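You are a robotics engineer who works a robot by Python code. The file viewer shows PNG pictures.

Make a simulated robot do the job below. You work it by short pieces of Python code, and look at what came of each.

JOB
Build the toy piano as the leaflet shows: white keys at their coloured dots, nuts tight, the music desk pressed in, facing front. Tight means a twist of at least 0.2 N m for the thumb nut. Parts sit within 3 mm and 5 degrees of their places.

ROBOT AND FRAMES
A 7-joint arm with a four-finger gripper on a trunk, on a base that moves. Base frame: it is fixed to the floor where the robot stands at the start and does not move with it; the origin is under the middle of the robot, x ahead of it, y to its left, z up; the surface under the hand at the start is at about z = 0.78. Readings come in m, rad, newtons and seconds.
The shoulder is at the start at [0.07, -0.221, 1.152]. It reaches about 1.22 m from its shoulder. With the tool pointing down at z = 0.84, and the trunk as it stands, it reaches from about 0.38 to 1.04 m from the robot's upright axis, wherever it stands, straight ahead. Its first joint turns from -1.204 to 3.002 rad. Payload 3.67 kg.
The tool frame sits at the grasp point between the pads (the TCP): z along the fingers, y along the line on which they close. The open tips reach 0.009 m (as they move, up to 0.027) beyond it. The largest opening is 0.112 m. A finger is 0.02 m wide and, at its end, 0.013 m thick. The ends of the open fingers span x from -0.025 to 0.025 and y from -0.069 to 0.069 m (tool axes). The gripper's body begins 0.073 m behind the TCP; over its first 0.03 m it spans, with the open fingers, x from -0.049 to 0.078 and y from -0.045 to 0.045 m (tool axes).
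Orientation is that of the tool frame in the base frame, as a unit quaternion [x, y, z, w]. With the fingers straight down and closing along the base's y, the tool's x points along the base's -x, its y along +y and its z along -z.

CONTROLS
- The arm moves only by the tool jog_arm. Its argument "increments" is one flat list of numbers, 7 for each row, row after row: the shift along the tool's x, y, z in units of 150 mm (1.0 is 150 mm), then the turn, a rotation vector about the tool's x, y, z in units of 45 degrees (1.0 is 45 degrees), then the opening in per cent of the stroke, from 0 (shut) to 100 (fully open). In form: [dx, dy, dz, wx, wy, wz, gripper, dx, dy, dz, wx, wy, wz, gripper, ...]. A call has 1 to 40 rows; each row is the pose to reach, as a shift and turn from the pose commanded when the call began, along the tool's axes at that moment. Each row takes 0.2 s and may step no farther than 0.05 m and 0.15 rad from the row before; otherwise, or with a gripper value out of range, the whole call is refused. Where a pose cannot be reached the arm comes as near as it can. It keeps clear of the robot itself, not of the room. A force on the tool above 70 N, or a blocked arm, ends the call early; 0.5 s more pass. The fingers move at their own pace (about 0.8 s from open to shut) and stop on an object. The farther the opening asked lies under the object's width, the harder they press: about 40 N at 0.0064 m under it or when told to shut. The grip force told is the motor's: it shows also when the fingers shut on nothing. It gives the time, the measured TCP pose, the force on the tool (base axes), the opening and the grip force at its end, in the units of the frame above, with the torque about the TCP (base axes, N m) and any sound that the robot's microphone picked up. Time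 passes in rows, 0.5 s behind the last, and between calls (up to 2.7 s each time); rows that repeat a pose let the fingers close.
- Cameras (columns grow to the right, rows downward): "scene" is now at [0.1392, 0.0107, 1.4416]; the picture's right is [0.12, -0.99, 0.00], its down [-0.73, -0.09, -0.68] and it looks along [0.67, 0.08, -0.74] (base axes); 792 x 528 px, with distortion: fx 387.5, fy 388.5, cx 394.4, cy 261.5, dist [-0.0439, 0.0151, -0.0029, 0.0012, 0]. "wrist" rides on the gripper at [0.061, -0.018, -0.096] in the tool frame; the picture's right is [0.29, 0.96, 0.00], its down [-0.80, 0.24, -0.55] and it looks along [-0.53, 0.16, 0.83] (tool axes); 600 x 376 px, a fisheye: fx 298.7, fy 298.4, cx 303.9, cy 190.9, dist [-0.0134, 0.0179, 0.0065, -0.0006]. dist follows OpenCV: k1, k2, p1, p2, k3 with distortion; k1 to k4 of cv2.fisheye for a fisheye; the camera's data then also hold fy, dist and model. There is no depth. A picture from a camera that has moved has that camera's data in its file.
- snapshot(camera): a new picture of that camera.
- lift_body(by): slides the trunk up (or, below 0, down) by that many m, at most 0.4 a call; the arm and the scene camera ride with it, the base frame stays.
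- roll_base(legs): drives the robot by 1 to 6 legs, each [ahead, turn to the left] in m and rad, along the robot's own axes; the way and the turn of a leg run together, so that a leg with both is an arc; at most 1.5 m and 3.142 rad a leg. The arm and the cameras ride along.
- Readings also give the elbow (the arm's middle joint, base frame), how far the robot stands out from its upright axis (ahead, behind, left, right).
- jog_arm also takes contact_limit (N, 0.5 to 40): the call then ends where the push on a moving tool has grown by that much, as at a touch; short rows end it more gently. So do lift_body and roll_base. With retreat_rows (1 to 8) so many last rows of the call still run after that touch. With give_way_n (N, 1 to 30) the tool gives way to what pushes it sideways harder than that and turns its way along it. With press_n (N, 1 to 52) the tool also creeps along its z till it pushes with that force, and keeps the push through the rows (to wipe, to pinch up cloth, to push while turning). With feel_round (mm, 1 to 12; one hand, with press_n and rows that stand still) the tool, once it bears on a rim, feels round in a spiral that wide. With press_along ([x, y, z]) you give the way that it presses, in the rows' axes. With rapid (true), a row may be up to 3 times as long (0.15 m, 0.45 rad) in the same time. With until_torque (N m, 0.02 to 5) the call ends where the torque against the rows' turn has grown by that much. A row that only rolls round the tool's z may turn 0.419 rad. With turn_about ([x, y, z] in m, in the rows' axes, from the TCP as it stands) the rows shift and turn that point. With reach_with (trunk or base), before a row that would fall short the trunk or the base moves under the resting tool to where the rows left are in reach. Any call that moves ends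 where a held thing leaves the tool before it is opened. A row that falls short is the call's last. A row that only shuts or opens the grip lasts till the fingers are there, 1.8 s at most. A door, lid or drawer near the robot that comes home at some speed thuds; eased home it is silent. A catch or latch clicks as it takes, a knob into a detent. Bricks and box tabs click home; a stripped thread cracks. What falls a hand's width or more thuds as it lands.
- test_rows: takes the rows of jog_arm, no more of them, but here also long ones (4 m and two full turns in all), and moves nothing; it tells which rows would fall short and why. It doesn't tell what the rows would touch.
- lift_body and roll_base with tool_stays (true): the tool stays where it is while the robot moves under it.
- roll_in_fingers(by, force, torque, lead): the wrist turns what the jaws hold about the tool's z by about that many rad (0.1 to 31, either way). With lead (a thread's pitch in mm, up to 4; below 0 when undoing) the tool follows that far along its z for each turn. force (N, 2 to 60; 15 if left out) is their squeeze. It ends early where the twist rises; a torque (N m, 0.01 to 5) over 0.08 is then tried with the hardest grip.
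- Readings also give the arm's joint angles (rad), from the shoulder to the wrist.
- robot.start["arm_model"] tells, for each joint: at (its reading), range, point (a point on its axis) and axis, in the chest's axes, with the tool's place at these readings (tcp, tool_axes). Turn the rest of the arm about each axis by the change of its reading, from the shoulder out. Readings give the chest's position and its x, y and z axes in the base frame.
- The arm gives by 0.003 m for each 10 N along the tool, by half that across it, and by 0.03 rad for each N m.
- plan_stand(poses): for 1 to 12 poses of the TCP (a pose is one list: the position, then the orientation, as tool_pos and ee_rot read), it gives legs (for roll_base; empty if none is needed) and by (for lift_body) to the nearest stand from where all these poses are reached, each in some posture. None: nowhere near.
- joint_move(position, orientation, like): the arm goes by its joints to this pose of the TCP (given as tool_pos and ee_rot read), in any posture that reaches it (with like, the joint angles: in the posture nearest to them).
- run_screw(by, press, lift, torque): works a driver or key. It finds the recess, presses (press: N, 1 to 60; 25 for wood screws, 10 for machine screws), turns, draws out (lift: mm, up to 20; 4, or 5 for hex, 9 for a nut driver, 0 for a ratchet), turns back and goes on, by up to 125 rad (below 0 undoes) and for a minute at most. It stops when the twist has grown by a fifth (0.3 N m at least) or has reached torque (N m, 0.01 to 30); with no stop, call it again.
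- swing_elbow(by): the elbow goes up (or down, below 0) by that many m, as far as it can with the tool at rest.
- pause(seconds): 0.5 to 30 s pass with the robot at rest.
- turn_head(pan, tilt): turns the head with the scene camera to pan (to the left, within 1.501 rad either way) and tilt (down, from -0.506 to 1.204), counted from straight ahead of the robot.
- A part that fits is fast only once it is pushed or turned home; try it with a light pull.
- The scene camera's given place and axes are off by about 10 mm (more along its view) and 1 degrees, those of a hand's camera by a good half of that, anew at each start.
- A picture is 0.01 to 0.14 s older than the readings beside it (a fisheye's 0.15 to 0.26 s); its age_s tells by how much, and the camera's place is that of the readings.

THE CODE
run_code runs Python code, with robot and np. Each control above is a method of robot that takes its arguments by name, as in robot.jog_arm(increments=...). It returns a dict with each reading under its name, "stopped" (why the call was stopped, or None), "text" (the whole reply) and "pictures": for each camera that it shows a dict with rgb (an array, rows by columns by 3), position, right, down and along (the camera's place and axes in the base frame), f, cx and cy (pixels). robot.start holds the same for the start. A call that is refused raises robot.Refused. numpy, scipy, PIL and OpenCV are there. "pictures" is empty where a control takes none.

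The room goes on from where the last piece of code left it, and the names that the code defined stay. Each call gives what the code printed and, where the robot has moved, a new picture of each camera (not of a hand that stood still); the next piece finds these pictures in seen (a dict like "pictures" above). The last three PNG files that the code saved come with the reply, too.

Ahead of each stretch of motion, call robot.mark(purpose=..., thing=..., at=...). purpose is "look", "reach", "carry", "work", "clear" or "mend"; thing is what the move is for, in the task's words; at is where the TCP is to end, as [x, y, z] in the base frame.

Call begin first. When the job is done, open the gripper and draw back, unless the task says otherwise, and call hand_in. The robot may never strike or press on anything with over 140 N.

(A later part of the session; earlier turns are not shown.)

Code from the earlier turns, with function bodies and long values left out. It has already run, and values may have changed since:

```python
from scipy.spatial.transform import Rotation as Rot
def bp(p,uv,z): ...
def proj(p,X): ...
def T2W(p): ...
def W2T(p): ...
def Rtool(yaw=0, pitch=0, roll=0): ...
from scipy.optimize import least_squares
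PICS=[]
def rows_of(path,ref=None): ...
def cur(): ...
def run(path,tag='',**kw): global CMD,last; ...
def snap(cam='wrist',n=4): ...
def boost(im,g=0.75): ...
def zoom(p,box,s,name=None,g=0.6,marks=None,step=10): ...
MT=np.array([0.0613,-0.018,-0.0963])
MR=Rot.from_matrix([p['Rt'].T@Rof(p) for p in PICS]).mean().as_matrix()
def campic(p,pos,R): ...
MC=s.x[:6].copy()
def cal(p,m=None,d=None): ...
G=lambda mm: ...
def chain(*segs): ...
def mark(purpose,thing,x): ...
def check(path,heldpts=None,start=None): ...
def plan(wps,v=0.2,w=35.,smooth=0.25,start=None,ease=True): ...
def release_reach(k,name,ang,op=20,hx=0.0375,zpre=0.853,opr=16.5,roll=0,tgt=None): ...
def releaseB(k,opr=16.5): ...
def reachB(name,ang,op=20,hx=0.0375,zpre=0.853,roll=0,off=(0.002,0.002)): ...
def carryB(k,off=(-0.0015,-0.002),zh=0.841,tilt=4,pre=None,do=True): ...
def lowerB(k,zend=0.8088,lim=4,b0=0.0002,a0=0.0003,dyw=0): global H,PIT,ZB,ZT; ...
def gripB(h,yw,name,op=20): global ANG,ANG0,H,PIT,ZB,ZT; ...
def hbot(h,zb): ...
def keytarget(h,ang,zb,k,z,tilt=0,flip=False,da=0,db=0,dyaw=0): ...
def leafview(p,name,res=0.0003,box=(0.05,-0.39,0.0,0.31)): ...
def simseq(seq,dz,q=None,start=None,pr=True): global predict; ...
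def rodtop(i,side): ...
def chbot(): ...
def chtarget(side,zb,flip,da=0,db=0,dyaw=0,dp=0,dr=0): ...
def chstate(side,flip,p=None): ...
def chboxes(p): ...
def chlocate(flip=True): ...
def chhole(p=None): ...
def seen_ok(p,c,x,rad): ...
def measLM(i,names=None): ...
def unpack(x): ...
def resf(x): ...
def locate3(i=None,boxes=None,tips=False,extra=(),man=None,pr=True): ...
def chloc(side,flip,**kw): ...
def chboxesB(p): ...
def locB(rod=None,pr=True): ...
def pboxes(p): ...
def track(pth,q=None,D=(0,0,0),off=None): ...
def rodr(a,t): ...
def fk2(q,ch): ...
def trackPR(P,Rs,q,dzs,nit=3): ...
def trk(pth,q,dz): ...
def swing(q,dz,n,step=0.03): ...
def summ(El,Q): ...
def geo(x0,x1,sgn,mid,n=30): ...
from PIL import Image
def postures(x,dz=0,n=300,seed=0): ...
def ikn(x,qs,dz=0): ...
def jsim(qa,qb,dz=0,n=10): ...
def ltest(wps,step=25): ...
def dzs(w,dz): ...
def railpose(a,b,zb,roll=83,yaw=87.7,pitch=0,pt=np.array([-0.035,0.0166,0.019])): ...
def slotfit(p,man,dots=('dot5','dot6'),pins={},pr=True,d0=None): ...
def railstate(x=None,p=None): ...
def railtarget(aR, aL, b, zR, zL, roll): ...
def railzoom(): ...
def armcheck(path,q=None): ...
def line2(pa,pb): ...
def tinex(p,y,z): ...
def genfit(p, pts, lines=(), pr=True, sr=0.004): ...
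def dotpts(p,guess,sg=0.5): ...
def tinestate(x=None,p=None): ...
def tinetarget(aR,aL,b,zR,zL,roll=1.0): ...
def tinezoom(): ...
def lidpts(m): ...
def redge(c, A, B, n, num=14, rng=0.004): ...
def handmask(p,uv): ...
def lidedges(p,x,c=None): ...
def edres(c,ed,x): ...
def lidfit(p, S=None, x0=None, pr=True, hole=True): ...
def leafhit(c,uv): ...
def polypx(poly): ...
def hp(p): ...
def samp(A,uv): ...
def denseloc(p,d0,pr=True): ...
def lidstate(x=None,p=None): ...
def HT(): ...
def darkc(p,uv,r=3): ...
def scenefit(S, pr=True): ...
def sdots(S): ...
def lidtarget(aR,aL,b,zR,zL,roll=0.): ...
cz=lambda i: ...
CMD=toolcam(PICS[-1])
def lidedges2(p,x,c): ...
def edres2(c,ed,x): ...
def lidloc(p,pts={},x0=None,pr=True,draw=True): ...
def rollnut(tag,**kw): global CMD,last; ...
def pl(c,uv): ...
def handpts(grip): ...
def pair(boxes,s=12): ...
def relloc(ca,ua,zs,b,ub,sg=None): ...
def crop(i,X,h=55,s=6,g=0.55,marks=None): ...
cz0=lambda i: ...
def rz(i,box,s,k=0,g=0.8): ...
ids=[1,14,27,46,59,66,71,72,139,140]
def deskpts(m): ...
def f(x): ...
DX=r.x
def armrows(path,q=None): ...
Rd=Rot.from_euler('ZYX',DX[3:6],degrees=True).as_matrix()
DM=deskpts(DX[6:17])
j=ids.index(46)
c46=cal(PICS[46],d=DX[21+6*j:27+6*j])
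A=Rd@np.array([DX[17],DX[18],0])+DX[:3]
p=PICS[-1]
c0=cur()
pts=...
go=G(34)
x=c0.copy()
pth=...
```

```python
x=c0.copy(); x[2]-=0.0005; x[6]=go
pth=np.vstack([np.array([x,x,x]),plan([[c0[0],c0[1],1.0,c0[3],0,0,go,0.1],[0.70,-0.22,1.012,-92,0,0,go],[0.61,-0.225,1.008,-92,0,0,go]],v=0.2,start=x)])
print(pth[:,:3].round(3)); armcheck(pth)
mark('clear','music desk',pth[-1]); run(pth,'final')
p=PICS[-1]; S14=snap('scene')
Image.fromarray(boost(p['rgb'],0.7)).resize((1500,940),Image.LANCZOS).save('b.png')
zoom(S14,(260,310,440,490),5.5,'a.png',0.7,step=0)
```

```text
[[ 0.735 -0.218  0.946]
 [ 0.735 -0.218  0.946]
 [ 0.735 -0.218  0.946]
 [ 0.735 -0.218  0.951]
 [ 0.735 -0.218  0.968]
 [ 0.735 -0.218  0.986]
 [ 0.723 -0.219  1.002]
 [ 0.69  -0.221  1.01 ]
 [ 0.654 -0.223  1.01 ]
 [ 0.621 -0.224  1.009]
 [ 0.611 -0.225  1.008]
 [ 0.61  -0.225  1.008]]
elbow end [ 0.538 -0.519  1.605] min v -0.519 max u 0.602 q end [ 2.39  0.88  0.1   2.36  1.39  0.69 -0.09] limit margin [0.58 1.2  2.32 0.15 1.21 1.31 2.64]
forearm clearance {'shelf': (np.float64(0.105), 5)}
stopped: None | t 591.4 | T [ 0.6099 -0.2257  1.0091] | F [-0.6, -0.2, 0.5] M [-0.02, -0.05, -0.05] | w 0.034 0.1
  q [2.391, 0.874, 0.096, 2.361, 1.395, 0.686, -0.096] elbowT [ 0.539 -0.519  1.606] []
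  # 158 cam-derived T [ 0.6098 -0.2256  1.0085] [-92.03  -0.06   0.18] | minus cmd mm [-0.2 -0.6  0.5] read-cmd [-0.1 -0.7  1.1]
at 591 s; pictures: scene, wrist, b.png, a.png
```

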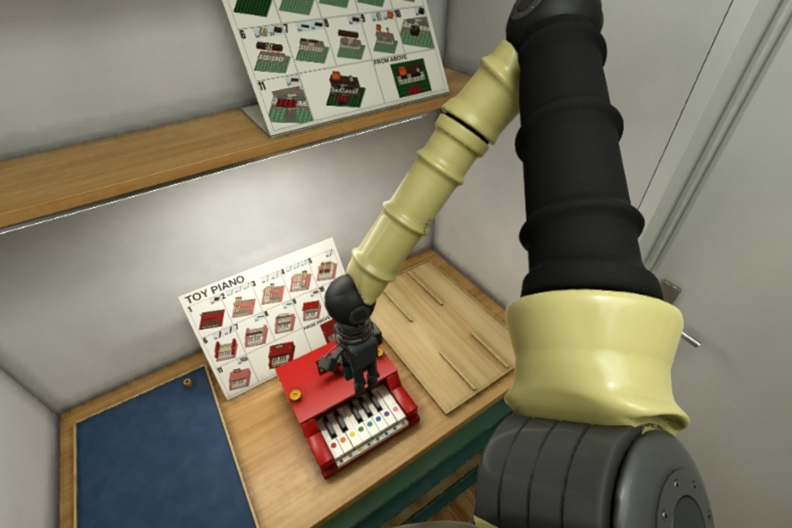

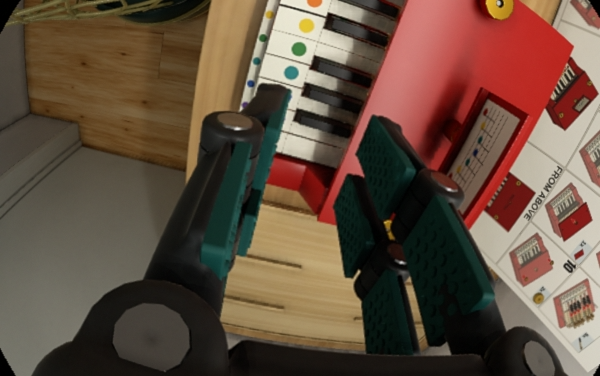

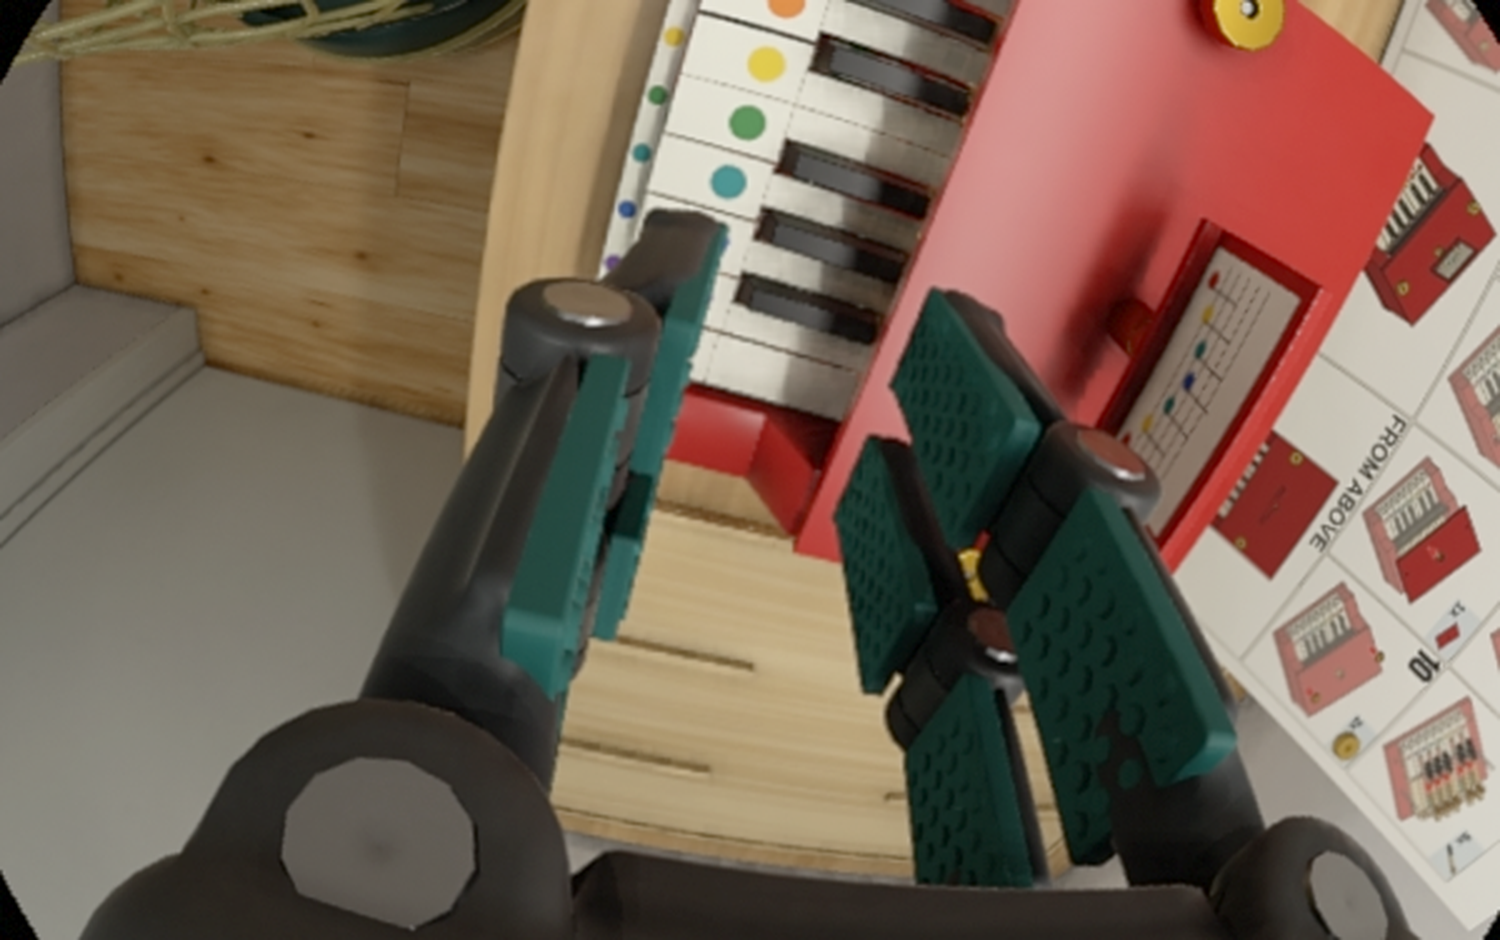

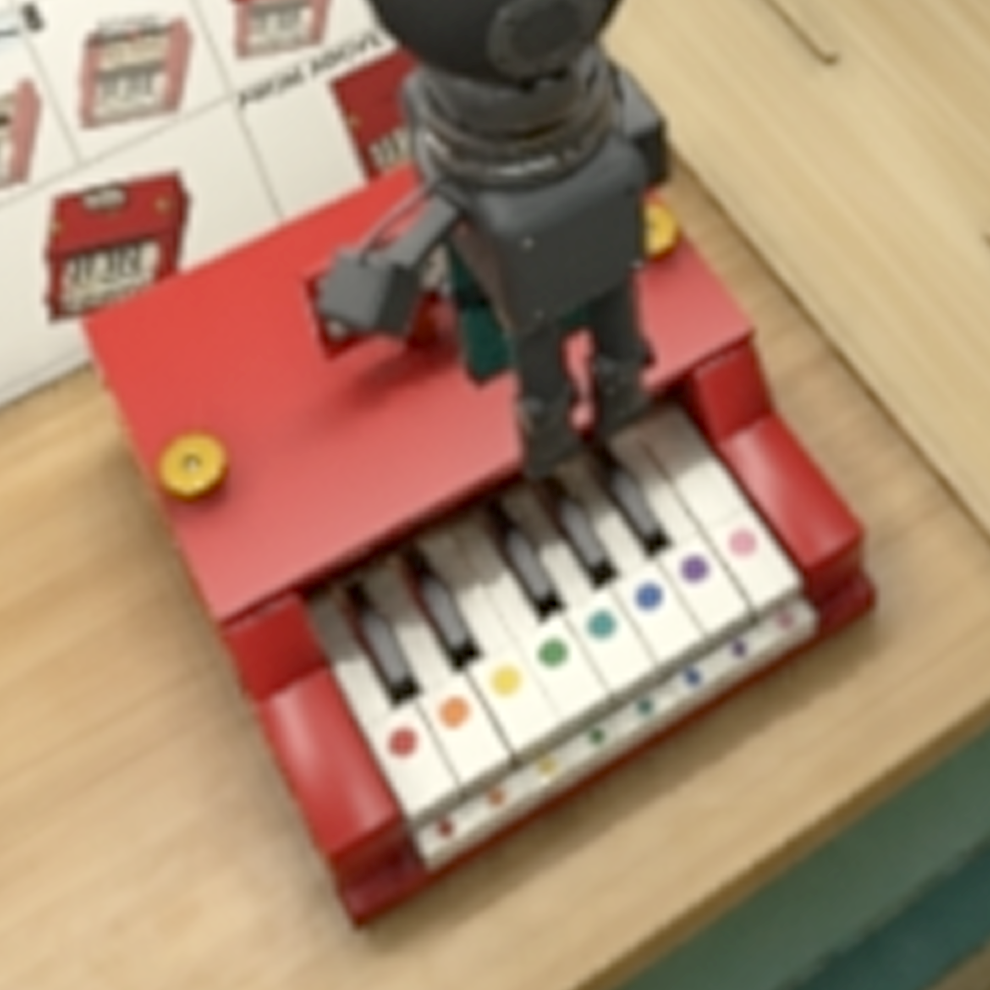

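```python
p=PICS[158]; c=cal(p,d=np.zeros(6))
Rn=Rot.from_euler('Z',-2.5,degrees=True).as_matrix(); o=np.array([0.735,-0.2172,0.9461+0.0075])-Rn@np.array([0.0026,0,DX[14]])
names=['r','y','t','b','t2','y2','pTL','TLf','TLb']; mk=proj(c,T2W(np.array([Rn@np.array(DM[k])+o for k in names]))); print(dict(zip(names,mk.round(1).tolist())))
zoom(p,(435,80,540,185),10,'a.png',0.6,marks=mk,step=5)
P=lidloc(p,x0=PICS[157]['lid'])
```

```text
{'r': [487.8, 110.2], 'y': [485.4, 124.0], 't': [482.6, 138.1], 'b': [477.9, 150.9], 't2': [470.1, 160.3], 'y2': [461.2, 167.8], 'pTL': [522.7, 117.5], 'TLf': [531.4, 112.7], 'TLb': [535.3, 115.3]}
{'F': 9, 'B': 26, 'L': 18, 'R': 4} rms 0.58 lid [ 0.7332 -0.2199  0.8747 -2.5935 -0.3653  0.0585] 
 in tool mm: {'tR': [-101.7, 107.3, 121.5], 'tL': [122.0, 109.5, 121.5], 'S': [10.0, 123.4, 115.9]} 
 T: {'tR': [0.713, -0.3309, 0.8865], 'tL': [0.7231, -0.1075, 0.8868], 'S': [0.7331, -0.2199, 0.8922]}
at 591 s; pictures: a.png, c.png
```

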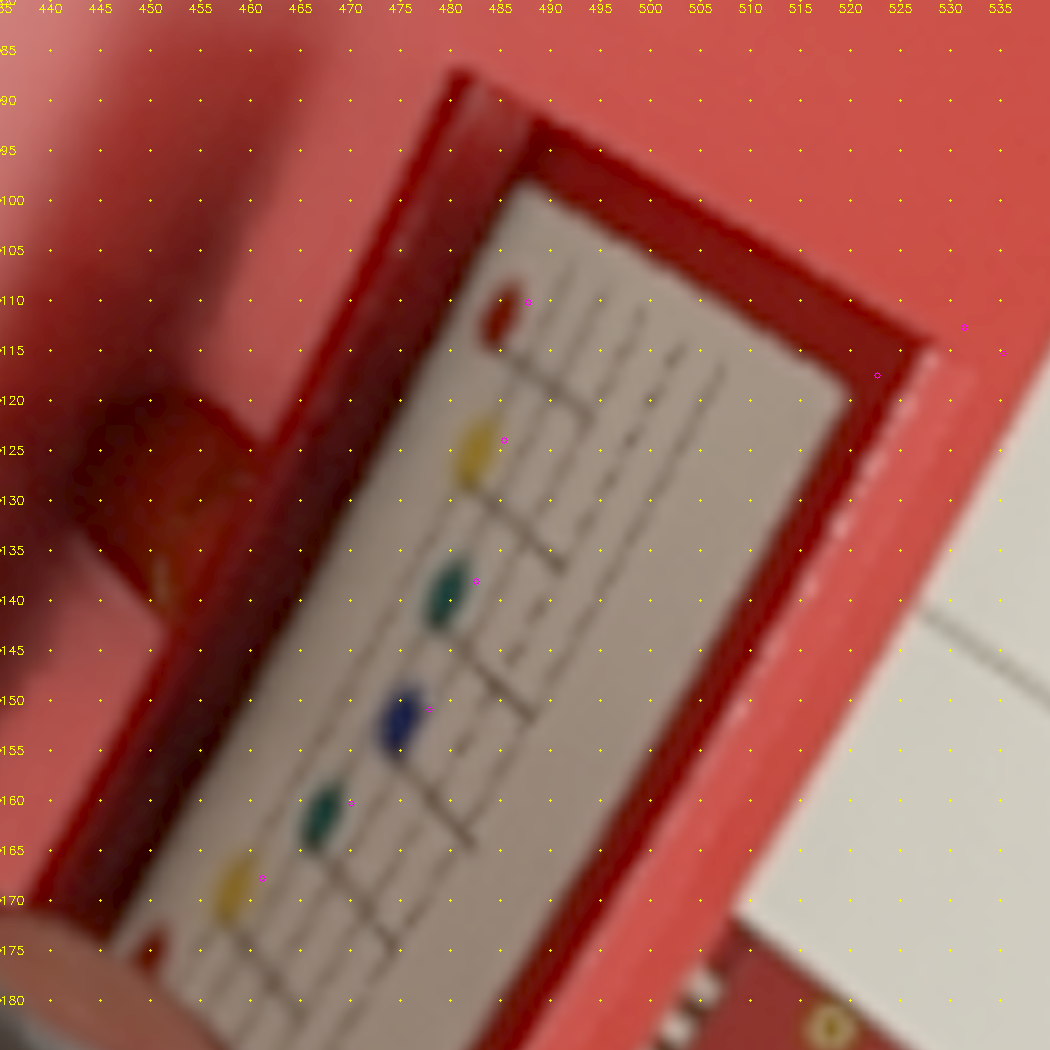

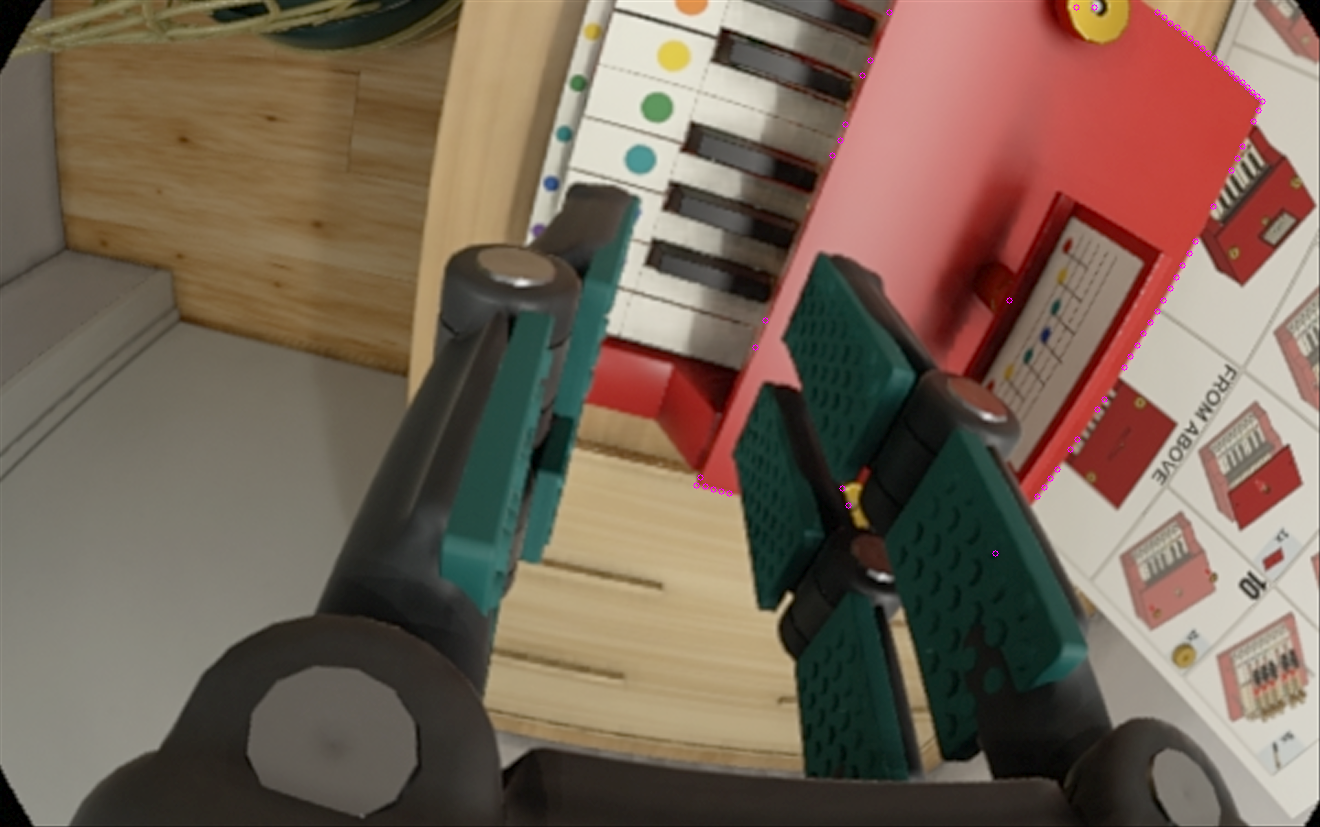

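```python
ob={'r':(485,111.5),'y':(482.6,125.3),'t':(479.7,139.3),'b':(475,152.1),'t2':(467.2,161.5),'y2':(458.4,169),'r2':(450,175.5),'pTL':(520.1,119),'TLf':(528.5,114)}
def f(x):
    R_=Rot.from_euler('ZYX',x[3:6],degrees=True).as_matrix(); return ((proj(c,T2W(np.array([R_@np.array(DM[k])+x[:3] for k in ob])))-np.array(list(ob.values())))/0.3).ravel()
r=least_squares(f,np.r_[o,-2.5,0,0],x_scale=[1e-3]*3+[1]*3); sd=np.sqrt(np.diag(np.linalg.inv(r.jac.T@r.jac))); R_=Rot.from_euler('ZYX',r.x[3:6],degrees=True).as_matrix()
print('desk',r.x.round(4),sd.round(4),'rms',np.sqrt((r.fun**2).mean()).round(2))
col=R_@np.array([0.0026,0,0.8055-0.836])+r.x[:3]; print('collar foot',col.round(4),'socket top',P['S'].round(4),'lid yaw',p['lid'][3].round(2))
Image.fromarray(boost(S14['rgb'],0.8)).resize((1584,1056),Image.LANCZOS).save('a.png')
```

```text
desk [ 0.7312 -0.2189  0.9237 -2.8743  0.4793 -0.2541] [0.0008 0.0002 0.001  0.4725 0.6362 0.4417] rms 0.37
collar foot [ 0.7336 -0.2192  0.8932] socket top [ 0.7331 -0.2199  0.8922] lid yaw -2.59
at 591 s; pictures: a.png
```

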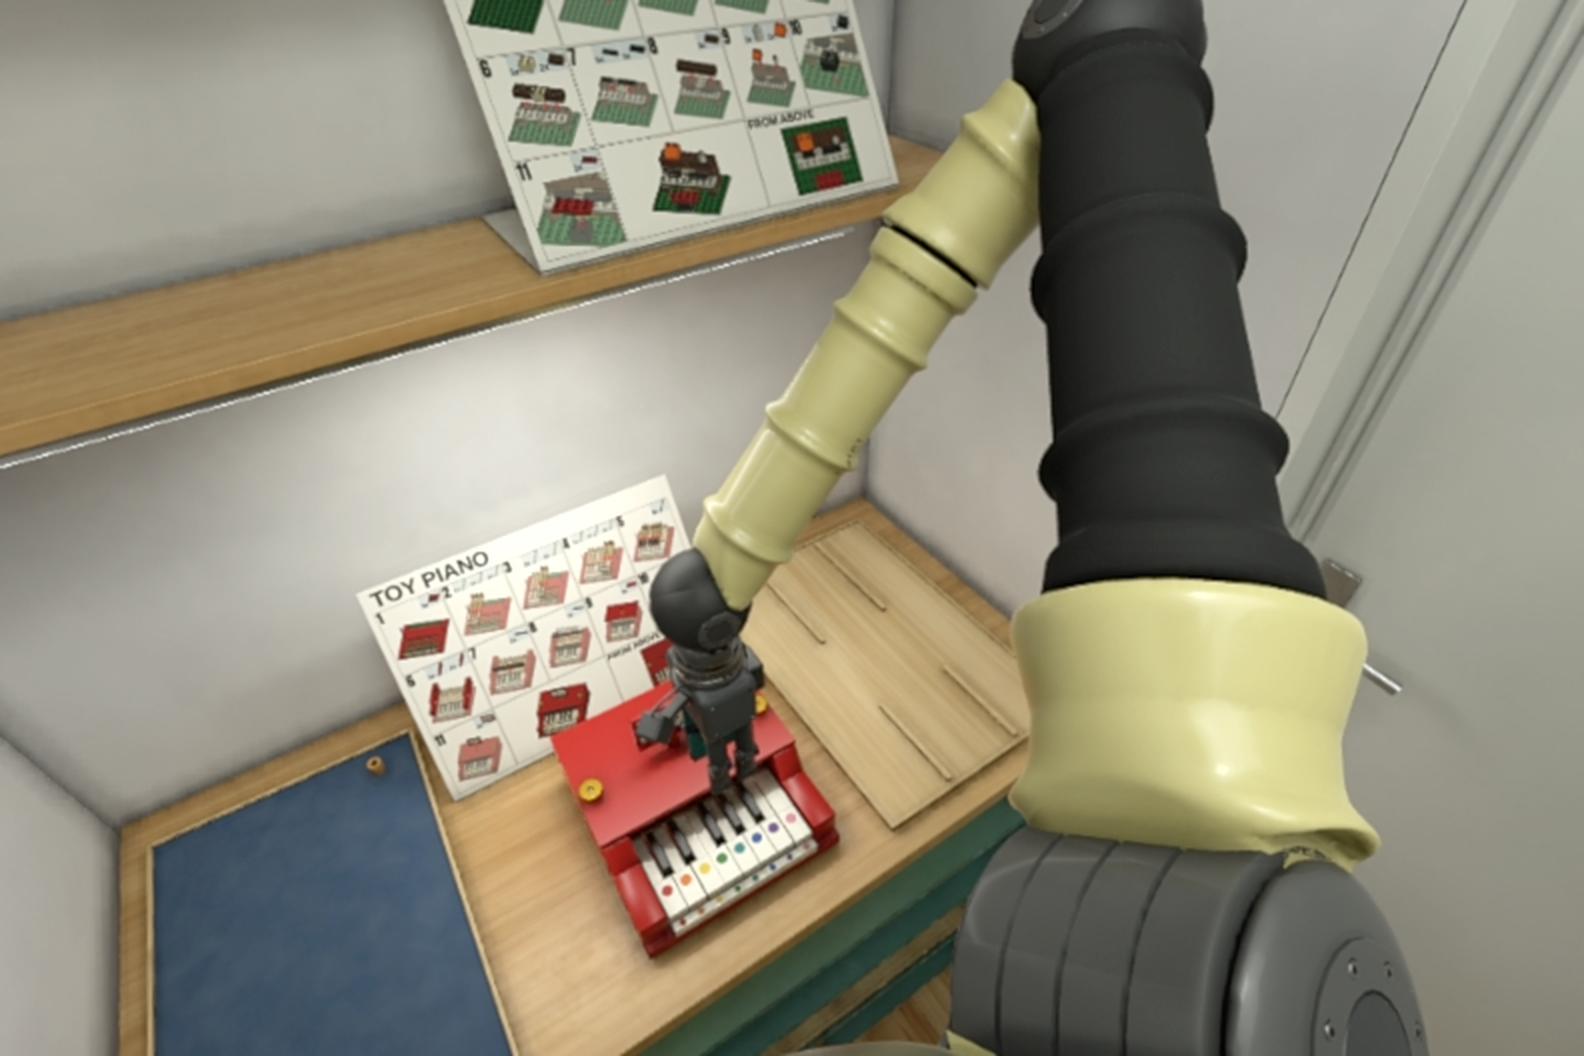

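Request:
hand_in()

```text
Handed in.
```

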